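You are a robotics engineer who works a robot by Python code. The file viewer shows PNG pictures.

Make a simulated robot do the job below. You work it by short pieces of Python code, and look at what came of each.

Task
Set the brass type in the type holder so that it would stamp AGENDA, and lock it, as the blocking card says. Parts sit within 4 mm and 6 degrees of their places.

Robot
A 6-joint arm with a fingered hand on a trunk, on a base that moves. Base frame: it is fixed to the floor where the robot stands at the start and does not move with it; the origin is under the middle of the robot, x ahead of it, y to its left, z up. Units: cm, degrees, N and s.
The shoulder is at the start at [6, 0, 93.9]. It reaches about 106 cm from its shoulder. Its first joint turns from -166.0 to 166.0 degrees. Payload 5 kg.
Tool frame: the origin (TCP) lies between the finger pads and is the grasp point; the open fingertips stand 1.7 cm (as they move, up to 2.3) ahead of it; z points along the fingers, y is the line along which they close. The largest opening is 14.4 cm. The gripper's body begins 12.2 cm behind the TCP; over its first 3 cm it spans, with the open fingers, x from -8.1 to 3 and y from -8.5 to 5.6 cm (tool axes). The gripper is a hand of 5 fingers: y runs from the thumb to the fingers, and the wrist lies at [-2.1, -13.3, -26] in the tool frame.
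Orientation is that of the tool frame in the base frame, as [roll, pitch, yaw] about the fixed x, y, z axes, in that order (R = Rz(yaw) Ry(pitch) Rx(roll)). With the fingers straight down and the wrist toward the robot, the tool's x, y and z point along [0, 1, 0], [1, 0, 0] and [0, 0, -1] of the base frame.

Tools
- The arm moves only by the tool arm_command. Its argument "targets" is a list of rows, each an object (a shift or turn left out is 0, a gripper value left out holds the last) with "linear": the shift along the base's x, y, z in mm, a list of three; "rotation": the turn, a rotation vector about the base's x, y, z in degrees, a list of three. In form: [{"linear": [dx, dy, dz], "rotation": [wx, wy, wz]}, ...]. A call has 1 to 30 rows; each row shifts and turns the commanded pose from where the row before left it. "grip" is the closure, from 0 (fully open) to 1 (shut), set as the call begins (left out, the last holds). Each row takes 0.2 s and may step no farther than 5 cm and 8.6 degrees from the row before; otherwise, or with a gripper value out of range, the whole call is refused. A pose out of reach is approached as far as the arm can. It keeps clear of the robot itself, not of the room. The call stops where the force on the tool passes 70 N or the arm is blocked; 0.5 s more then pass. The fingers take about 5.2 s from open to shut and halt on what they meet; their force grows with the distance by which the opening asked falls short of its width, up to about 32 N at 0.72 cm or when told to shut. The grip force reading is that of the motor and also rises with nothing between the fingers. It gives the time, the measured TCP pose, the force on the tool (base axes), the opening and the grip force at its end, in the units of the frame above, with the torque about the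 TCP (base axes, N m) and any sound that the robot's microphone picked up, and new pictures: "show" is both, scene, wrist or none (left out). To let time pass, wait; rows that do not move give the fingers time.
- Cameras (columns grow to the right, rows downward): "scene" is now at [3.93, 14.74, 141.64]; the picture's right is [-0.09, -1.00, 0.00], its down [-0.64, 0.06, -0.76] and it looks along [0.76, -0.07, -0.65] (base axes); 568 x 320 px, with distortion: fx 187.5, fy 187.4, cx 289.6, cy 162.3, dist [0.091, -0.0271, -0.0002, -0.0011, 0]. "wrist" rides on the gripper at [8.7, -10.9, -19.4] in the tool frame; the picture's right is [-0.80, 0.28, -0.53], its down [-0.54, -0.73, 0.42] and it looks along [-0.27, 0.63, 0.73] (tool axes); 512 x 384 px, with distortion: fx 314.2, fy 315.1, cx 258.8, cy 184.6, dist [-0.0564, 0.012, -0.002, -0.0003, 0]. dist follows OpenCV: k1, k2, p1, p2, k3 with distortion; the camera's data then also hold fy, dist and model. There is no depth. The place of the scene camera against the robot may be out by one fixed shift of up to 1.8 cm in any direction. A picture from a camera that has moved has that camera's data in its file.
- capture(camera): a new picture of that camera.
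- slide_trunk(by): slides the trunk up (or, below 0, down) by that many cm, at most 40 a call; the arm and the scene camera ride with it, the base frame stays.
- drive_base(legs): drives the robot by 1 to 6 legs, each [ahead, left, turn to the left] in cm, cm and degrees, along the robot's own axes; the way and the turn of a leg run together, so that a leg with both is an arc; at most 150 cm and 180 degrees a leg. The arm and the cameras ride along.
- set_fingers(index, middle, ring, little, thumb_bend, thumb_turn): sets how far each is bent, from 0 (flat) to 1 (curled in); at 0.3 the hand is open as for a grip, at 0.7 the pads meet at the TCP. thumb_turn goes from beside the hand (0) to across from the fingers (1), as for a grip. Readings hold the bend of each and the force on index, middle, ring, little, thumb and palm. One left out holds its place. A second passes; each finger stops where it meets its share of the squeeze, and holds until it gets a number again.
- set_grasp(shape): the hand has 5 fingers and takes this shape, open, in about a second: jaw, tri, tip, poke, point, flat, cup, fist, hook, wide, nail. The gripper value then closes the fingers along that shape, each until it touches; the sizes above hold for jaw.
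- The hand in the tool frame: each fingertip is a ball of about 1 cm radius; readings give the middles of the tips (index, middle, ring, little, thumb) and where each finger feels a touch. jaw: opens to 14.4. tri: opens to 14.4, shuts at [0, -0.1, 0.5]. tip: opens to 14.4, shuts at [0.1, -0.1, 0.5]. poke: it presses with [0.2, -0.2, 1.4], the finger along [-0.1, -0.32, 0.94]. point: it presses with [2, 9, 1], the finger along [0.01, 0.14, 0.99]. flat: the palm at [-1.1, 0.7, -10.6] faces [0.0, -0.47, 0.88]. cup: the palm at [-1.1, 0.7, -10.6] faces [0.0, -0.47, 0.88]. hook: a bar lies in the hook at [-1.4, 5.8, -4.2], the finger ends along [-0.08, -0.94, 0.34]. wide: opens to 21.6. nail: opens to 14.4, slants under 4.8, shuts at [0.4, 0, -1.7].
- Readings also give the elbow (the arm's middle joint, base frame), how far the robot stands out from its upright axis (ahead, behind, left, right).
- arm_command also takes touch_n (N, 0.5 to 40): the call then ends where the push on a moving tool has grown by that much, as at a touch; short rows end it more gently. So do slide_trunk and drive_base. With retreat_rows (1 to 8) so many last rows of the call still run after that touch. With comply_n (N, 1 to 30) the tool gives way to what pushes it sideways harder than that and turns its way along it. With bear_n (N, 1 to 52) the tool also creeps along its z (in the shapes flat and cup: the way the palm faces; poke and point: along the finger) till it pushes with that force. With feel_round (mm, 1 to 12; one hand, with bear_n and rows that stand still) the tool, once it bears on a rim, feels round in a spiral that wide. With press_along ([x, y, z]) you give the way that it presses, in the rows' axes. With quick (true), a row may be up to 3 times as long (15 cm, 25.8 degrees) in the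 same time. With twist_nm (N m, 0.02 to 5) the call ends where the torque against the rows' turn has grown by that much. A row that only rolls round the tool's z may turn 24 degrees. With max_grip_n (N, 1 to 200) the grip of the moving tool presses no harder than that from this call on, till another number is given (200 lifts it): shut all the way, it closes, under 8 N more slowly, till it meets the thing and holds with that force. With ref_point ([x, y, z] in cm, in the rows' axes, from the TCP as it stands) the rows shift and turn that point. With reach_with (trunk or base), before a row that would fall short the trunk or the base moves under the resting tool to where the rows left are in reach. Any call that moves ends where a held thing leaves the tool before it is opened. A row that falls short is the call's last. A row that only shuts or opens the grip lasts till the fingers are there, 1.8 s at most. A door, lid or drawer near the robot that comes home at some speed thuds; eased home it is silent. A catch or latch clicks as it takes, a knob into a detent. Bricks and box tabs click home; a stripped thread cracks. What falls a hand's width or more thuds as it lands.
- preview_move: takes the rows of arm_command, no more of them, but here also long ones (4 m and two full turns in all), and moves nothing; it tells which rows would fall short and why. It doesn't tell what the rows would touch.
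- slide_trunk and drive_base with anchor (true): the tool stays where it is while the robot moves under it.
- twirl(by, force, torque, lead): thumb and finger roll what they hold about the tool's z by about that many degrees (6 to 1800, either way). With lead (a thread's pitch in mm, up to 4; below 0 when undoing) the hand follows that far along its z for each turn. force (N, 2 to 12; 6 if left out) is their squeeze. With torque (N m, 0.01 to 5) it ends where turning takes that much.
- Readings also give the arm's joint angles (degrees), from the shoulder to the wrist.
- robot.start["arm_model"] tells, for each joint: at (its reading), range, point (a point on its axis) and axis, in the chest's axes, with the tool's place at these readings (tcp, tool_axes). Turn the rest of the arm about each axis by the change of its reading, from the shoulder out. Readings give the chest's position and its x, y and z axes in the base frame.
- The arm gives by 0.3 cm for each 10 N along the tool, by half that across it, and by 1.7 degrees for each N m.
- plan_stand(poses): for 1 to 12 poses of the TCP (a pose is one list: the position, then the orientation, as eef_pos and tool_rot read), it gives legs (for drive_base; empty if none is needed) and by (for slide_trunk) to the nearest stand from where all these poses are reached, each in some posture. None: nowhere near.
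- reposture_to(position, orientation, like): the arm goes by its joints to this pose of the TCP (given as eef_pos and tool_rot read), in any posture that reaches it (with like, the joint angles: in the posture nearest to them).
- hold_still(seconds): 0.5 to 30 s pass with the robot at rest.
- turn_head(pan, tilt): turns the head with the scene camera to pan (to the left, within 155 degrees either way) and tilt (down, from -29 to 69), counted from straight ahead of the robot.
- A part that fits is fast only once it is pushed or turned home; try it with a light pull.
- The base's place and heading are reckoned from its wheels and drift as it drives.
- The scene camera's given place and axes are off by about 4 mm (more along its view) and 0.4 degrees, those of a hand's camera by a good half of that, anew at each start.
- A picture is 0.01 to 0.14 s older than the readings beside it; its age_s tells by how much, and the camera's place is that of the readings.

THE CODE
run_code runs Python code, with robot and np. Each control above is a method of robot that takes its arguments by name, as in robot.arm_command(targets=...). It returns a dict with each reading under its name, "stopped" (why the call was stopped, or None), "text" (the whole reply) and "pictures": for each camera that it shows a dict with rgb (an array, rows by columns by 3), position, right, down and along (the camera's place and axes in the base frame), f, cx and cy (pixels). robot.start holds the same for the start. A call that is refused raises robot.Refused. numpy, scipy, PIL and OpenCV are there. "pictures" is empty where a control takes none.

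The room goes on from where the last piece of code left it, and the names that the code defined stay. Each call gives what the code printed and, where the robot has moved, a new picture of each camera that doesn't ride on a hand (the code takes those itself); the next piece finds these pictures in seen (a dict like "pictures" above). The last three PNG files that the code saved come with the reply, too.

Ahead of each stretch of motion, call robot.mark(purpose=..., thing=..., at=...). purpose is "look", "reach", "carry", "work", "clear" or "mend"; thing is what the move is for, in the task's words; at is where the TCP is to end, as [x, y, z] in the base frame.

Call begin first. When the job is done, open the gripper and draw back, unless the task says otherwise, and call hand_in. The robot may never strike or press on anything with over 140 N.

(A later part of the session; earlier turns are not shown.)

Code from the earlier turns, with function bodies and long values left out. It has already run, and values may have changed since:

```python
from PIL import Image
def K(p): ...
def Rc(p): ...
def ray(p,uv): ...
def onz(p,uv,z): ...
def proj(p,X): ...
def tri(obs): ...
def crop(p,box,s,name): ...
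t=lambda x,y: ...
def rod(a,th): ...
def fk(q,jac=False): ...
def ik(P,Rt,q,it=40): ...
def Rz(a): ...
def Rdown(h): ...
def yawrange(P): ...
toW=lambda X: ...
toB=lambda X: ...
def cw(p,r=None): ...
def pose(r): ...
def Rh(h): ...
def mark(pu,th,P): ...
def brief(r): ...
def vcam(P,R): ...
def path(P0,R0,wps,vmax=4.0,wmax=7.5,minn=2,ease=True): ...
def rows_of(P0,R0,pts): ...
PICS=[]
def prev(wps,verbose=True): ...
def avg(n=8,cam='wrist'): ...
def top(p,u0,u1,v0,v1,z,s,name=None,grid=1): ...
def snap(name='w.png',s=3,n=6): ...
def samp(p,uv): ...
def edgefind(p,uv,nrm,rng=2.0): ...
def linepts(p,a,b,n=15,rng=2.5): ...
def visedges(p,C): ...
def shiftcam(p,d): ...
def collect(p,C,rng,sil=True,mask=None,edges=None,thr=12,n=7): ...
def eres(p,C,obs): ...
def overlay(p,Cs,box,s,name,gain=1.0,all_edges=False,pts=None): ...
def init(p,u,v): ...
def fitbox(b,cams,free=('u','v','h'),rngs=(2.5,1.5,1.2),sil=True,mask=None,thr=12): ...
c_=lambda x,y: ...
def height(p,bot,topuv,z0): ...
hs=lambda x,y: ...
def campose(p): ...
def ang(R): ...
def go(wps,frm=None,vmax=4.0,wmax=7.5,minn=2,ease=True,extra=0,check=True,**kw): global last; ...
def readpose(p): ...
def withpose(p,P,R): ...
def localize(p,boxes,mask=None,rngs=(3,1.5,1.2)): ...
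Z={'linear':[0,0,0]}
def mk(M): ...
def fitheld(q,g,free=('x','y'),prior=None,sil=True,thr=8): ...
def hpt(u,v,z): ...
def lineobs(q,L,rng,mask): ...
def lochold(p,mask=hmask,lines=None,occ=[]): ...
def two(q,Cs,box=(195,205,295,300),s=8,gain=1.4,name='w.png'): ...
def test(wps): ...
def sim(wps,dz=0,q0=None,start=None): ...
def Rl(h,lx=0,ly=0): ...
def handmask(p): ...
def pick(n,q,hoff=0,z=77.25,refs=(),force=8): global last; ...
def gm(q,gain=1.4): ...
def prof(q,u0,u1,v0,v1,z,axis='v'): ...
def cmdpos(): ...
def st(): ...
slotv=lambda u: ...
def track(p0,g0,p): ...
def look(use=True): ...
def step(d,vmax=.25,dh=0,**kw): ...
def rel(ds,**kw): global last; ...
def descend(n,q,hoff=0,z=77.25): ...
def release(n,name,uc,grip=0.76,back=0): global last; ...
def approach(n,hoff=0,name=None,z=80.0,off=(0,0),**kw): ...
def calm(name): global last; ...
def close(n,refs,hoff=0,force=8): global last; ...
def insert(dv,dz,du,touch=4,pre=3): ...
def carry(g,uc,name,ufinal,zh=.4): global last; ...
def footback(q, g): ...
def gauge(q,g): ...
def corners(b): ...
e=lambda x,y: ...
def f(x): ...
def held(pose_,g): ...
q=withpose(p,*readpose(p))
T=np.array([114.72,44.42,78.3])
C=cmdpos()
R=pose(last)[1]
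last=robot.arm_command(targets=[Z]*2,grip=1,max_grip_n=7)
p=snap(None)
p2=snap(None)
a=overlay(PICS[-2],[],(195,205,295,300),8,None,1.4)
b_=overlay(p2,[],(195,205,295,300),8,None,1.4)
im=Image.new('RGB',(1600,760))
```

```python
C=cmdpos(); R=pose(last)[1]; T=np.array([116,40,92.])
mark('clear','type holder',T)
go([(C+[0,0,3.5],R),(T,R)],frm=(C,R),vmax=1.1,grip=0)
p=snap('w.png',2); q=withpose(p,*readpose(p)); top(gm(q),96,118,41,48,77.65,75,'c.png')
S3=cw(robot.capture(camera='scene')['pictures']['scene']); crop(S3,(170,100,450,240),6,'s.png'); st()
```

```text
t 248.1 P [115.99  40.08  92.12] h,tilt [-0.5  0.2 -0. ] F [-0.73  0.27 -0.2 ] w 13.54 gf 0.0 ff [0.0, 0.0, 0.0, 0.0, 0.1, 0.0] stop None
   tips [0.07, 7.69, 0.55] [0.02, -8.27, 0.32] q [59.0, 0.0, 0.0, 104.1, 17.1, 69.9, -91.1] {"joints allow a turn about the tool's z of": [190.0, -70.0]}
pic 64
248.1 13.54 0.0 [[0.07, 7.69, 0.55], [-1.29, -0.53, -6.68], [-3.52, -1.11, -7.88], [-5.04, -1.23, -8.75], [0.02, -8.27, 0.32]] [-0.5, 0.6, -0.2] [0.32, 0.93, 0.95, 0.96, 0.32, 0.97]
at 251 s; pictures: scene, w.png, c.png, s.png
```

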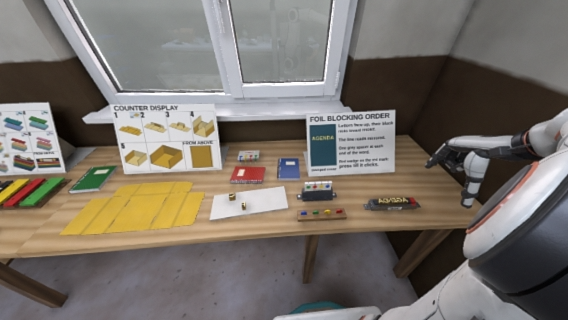

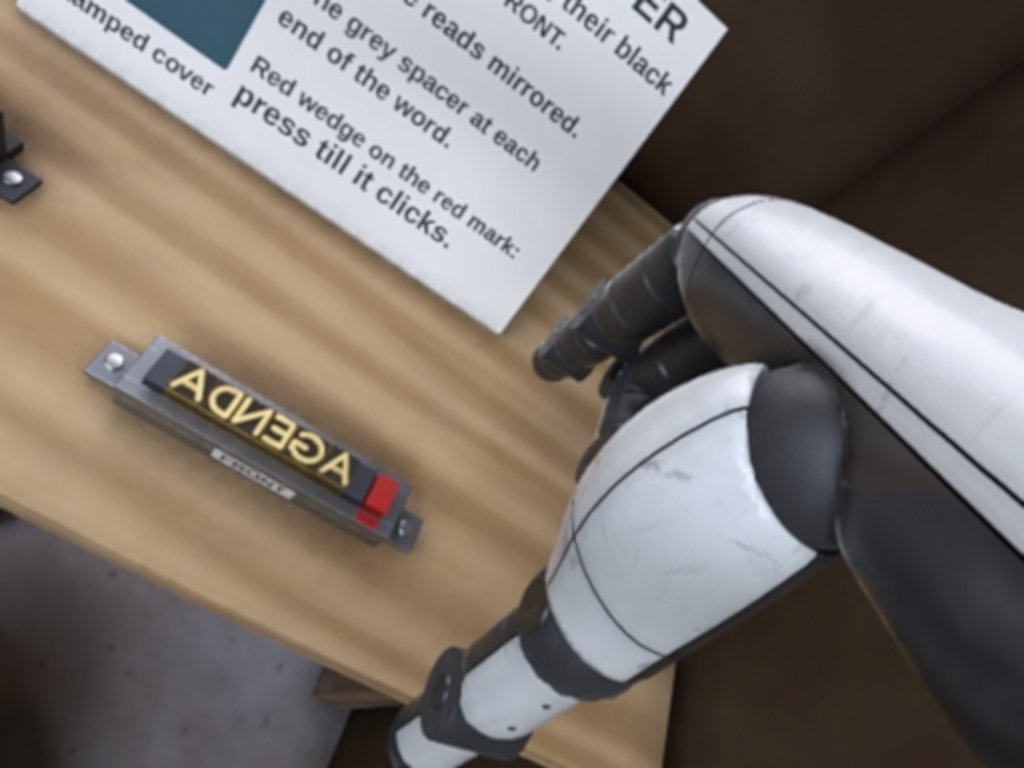

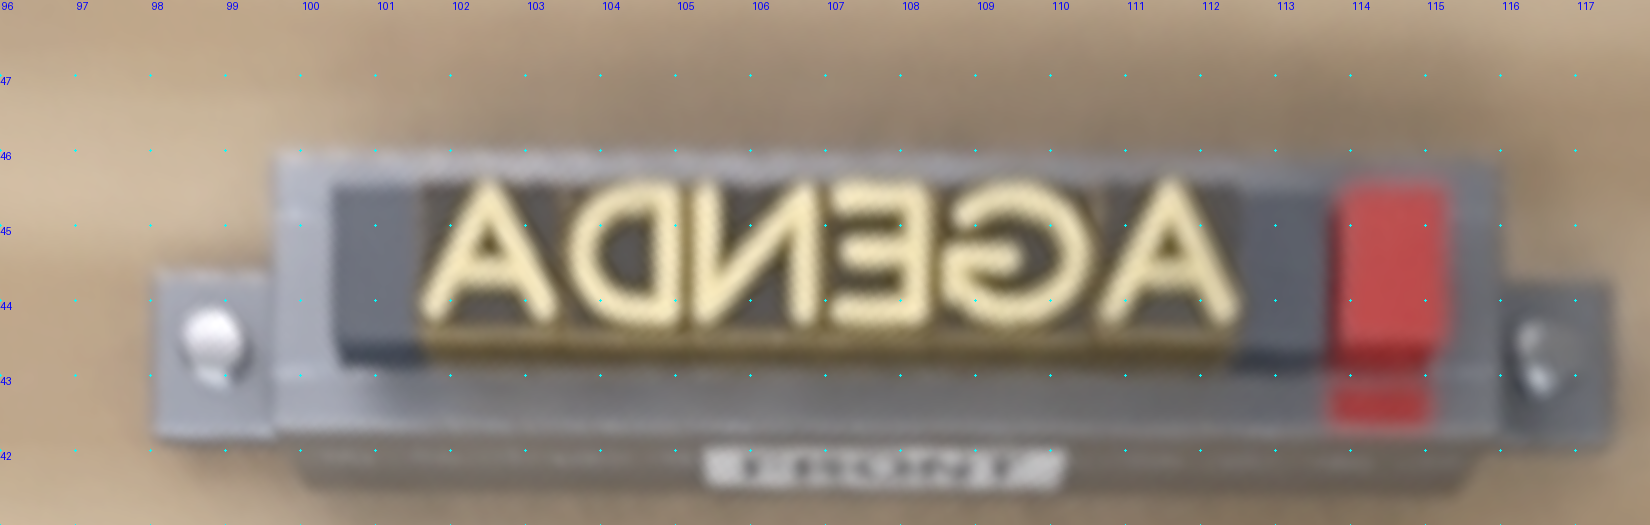

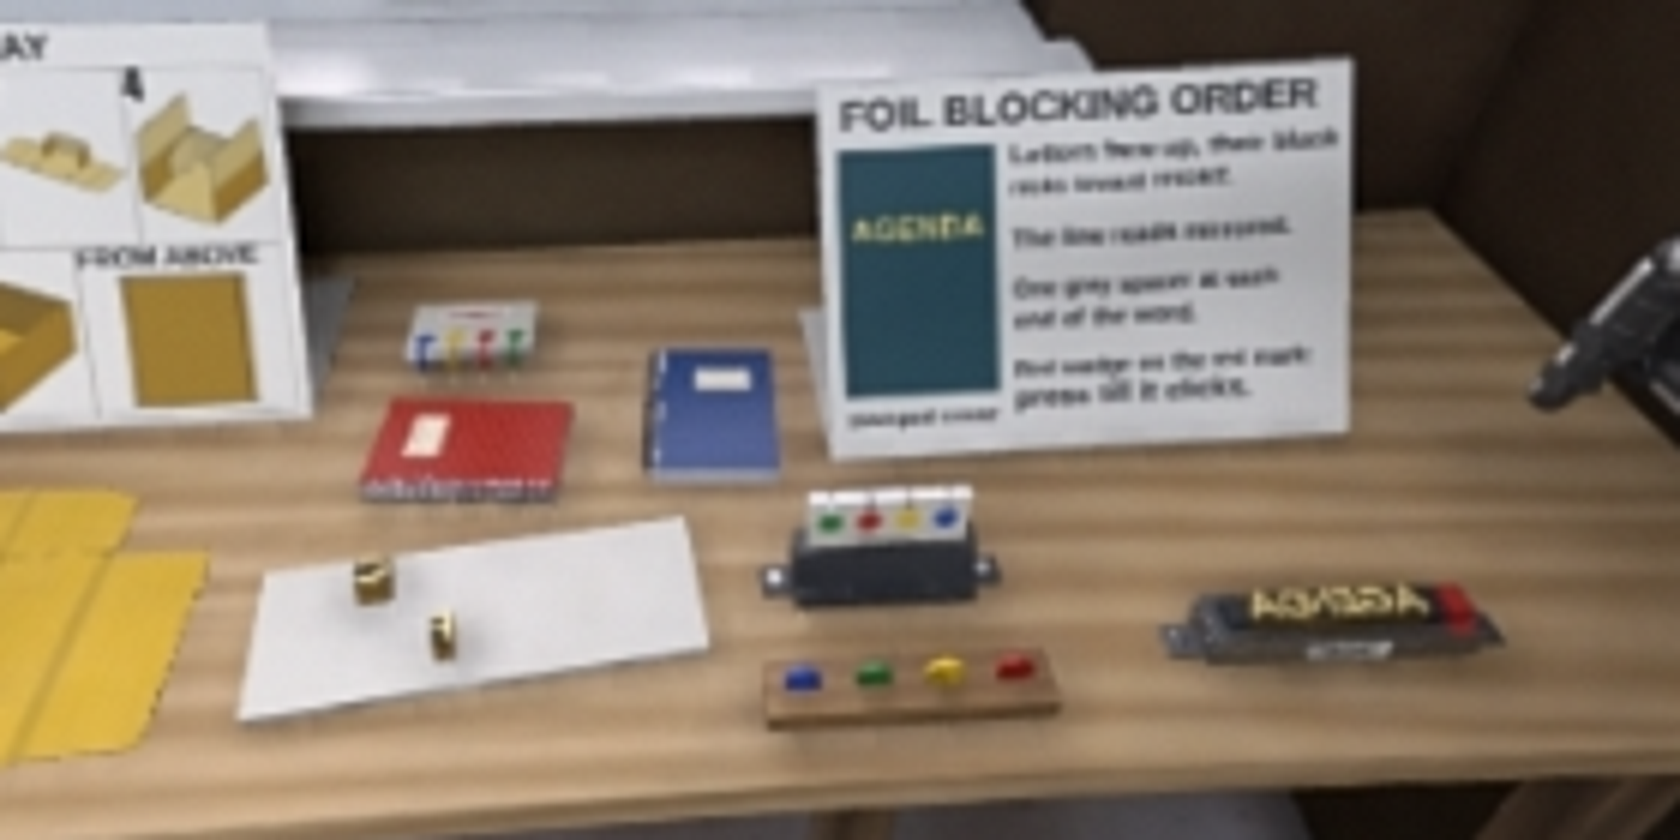

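Request:
hand_in()

```text
Handed in.
```

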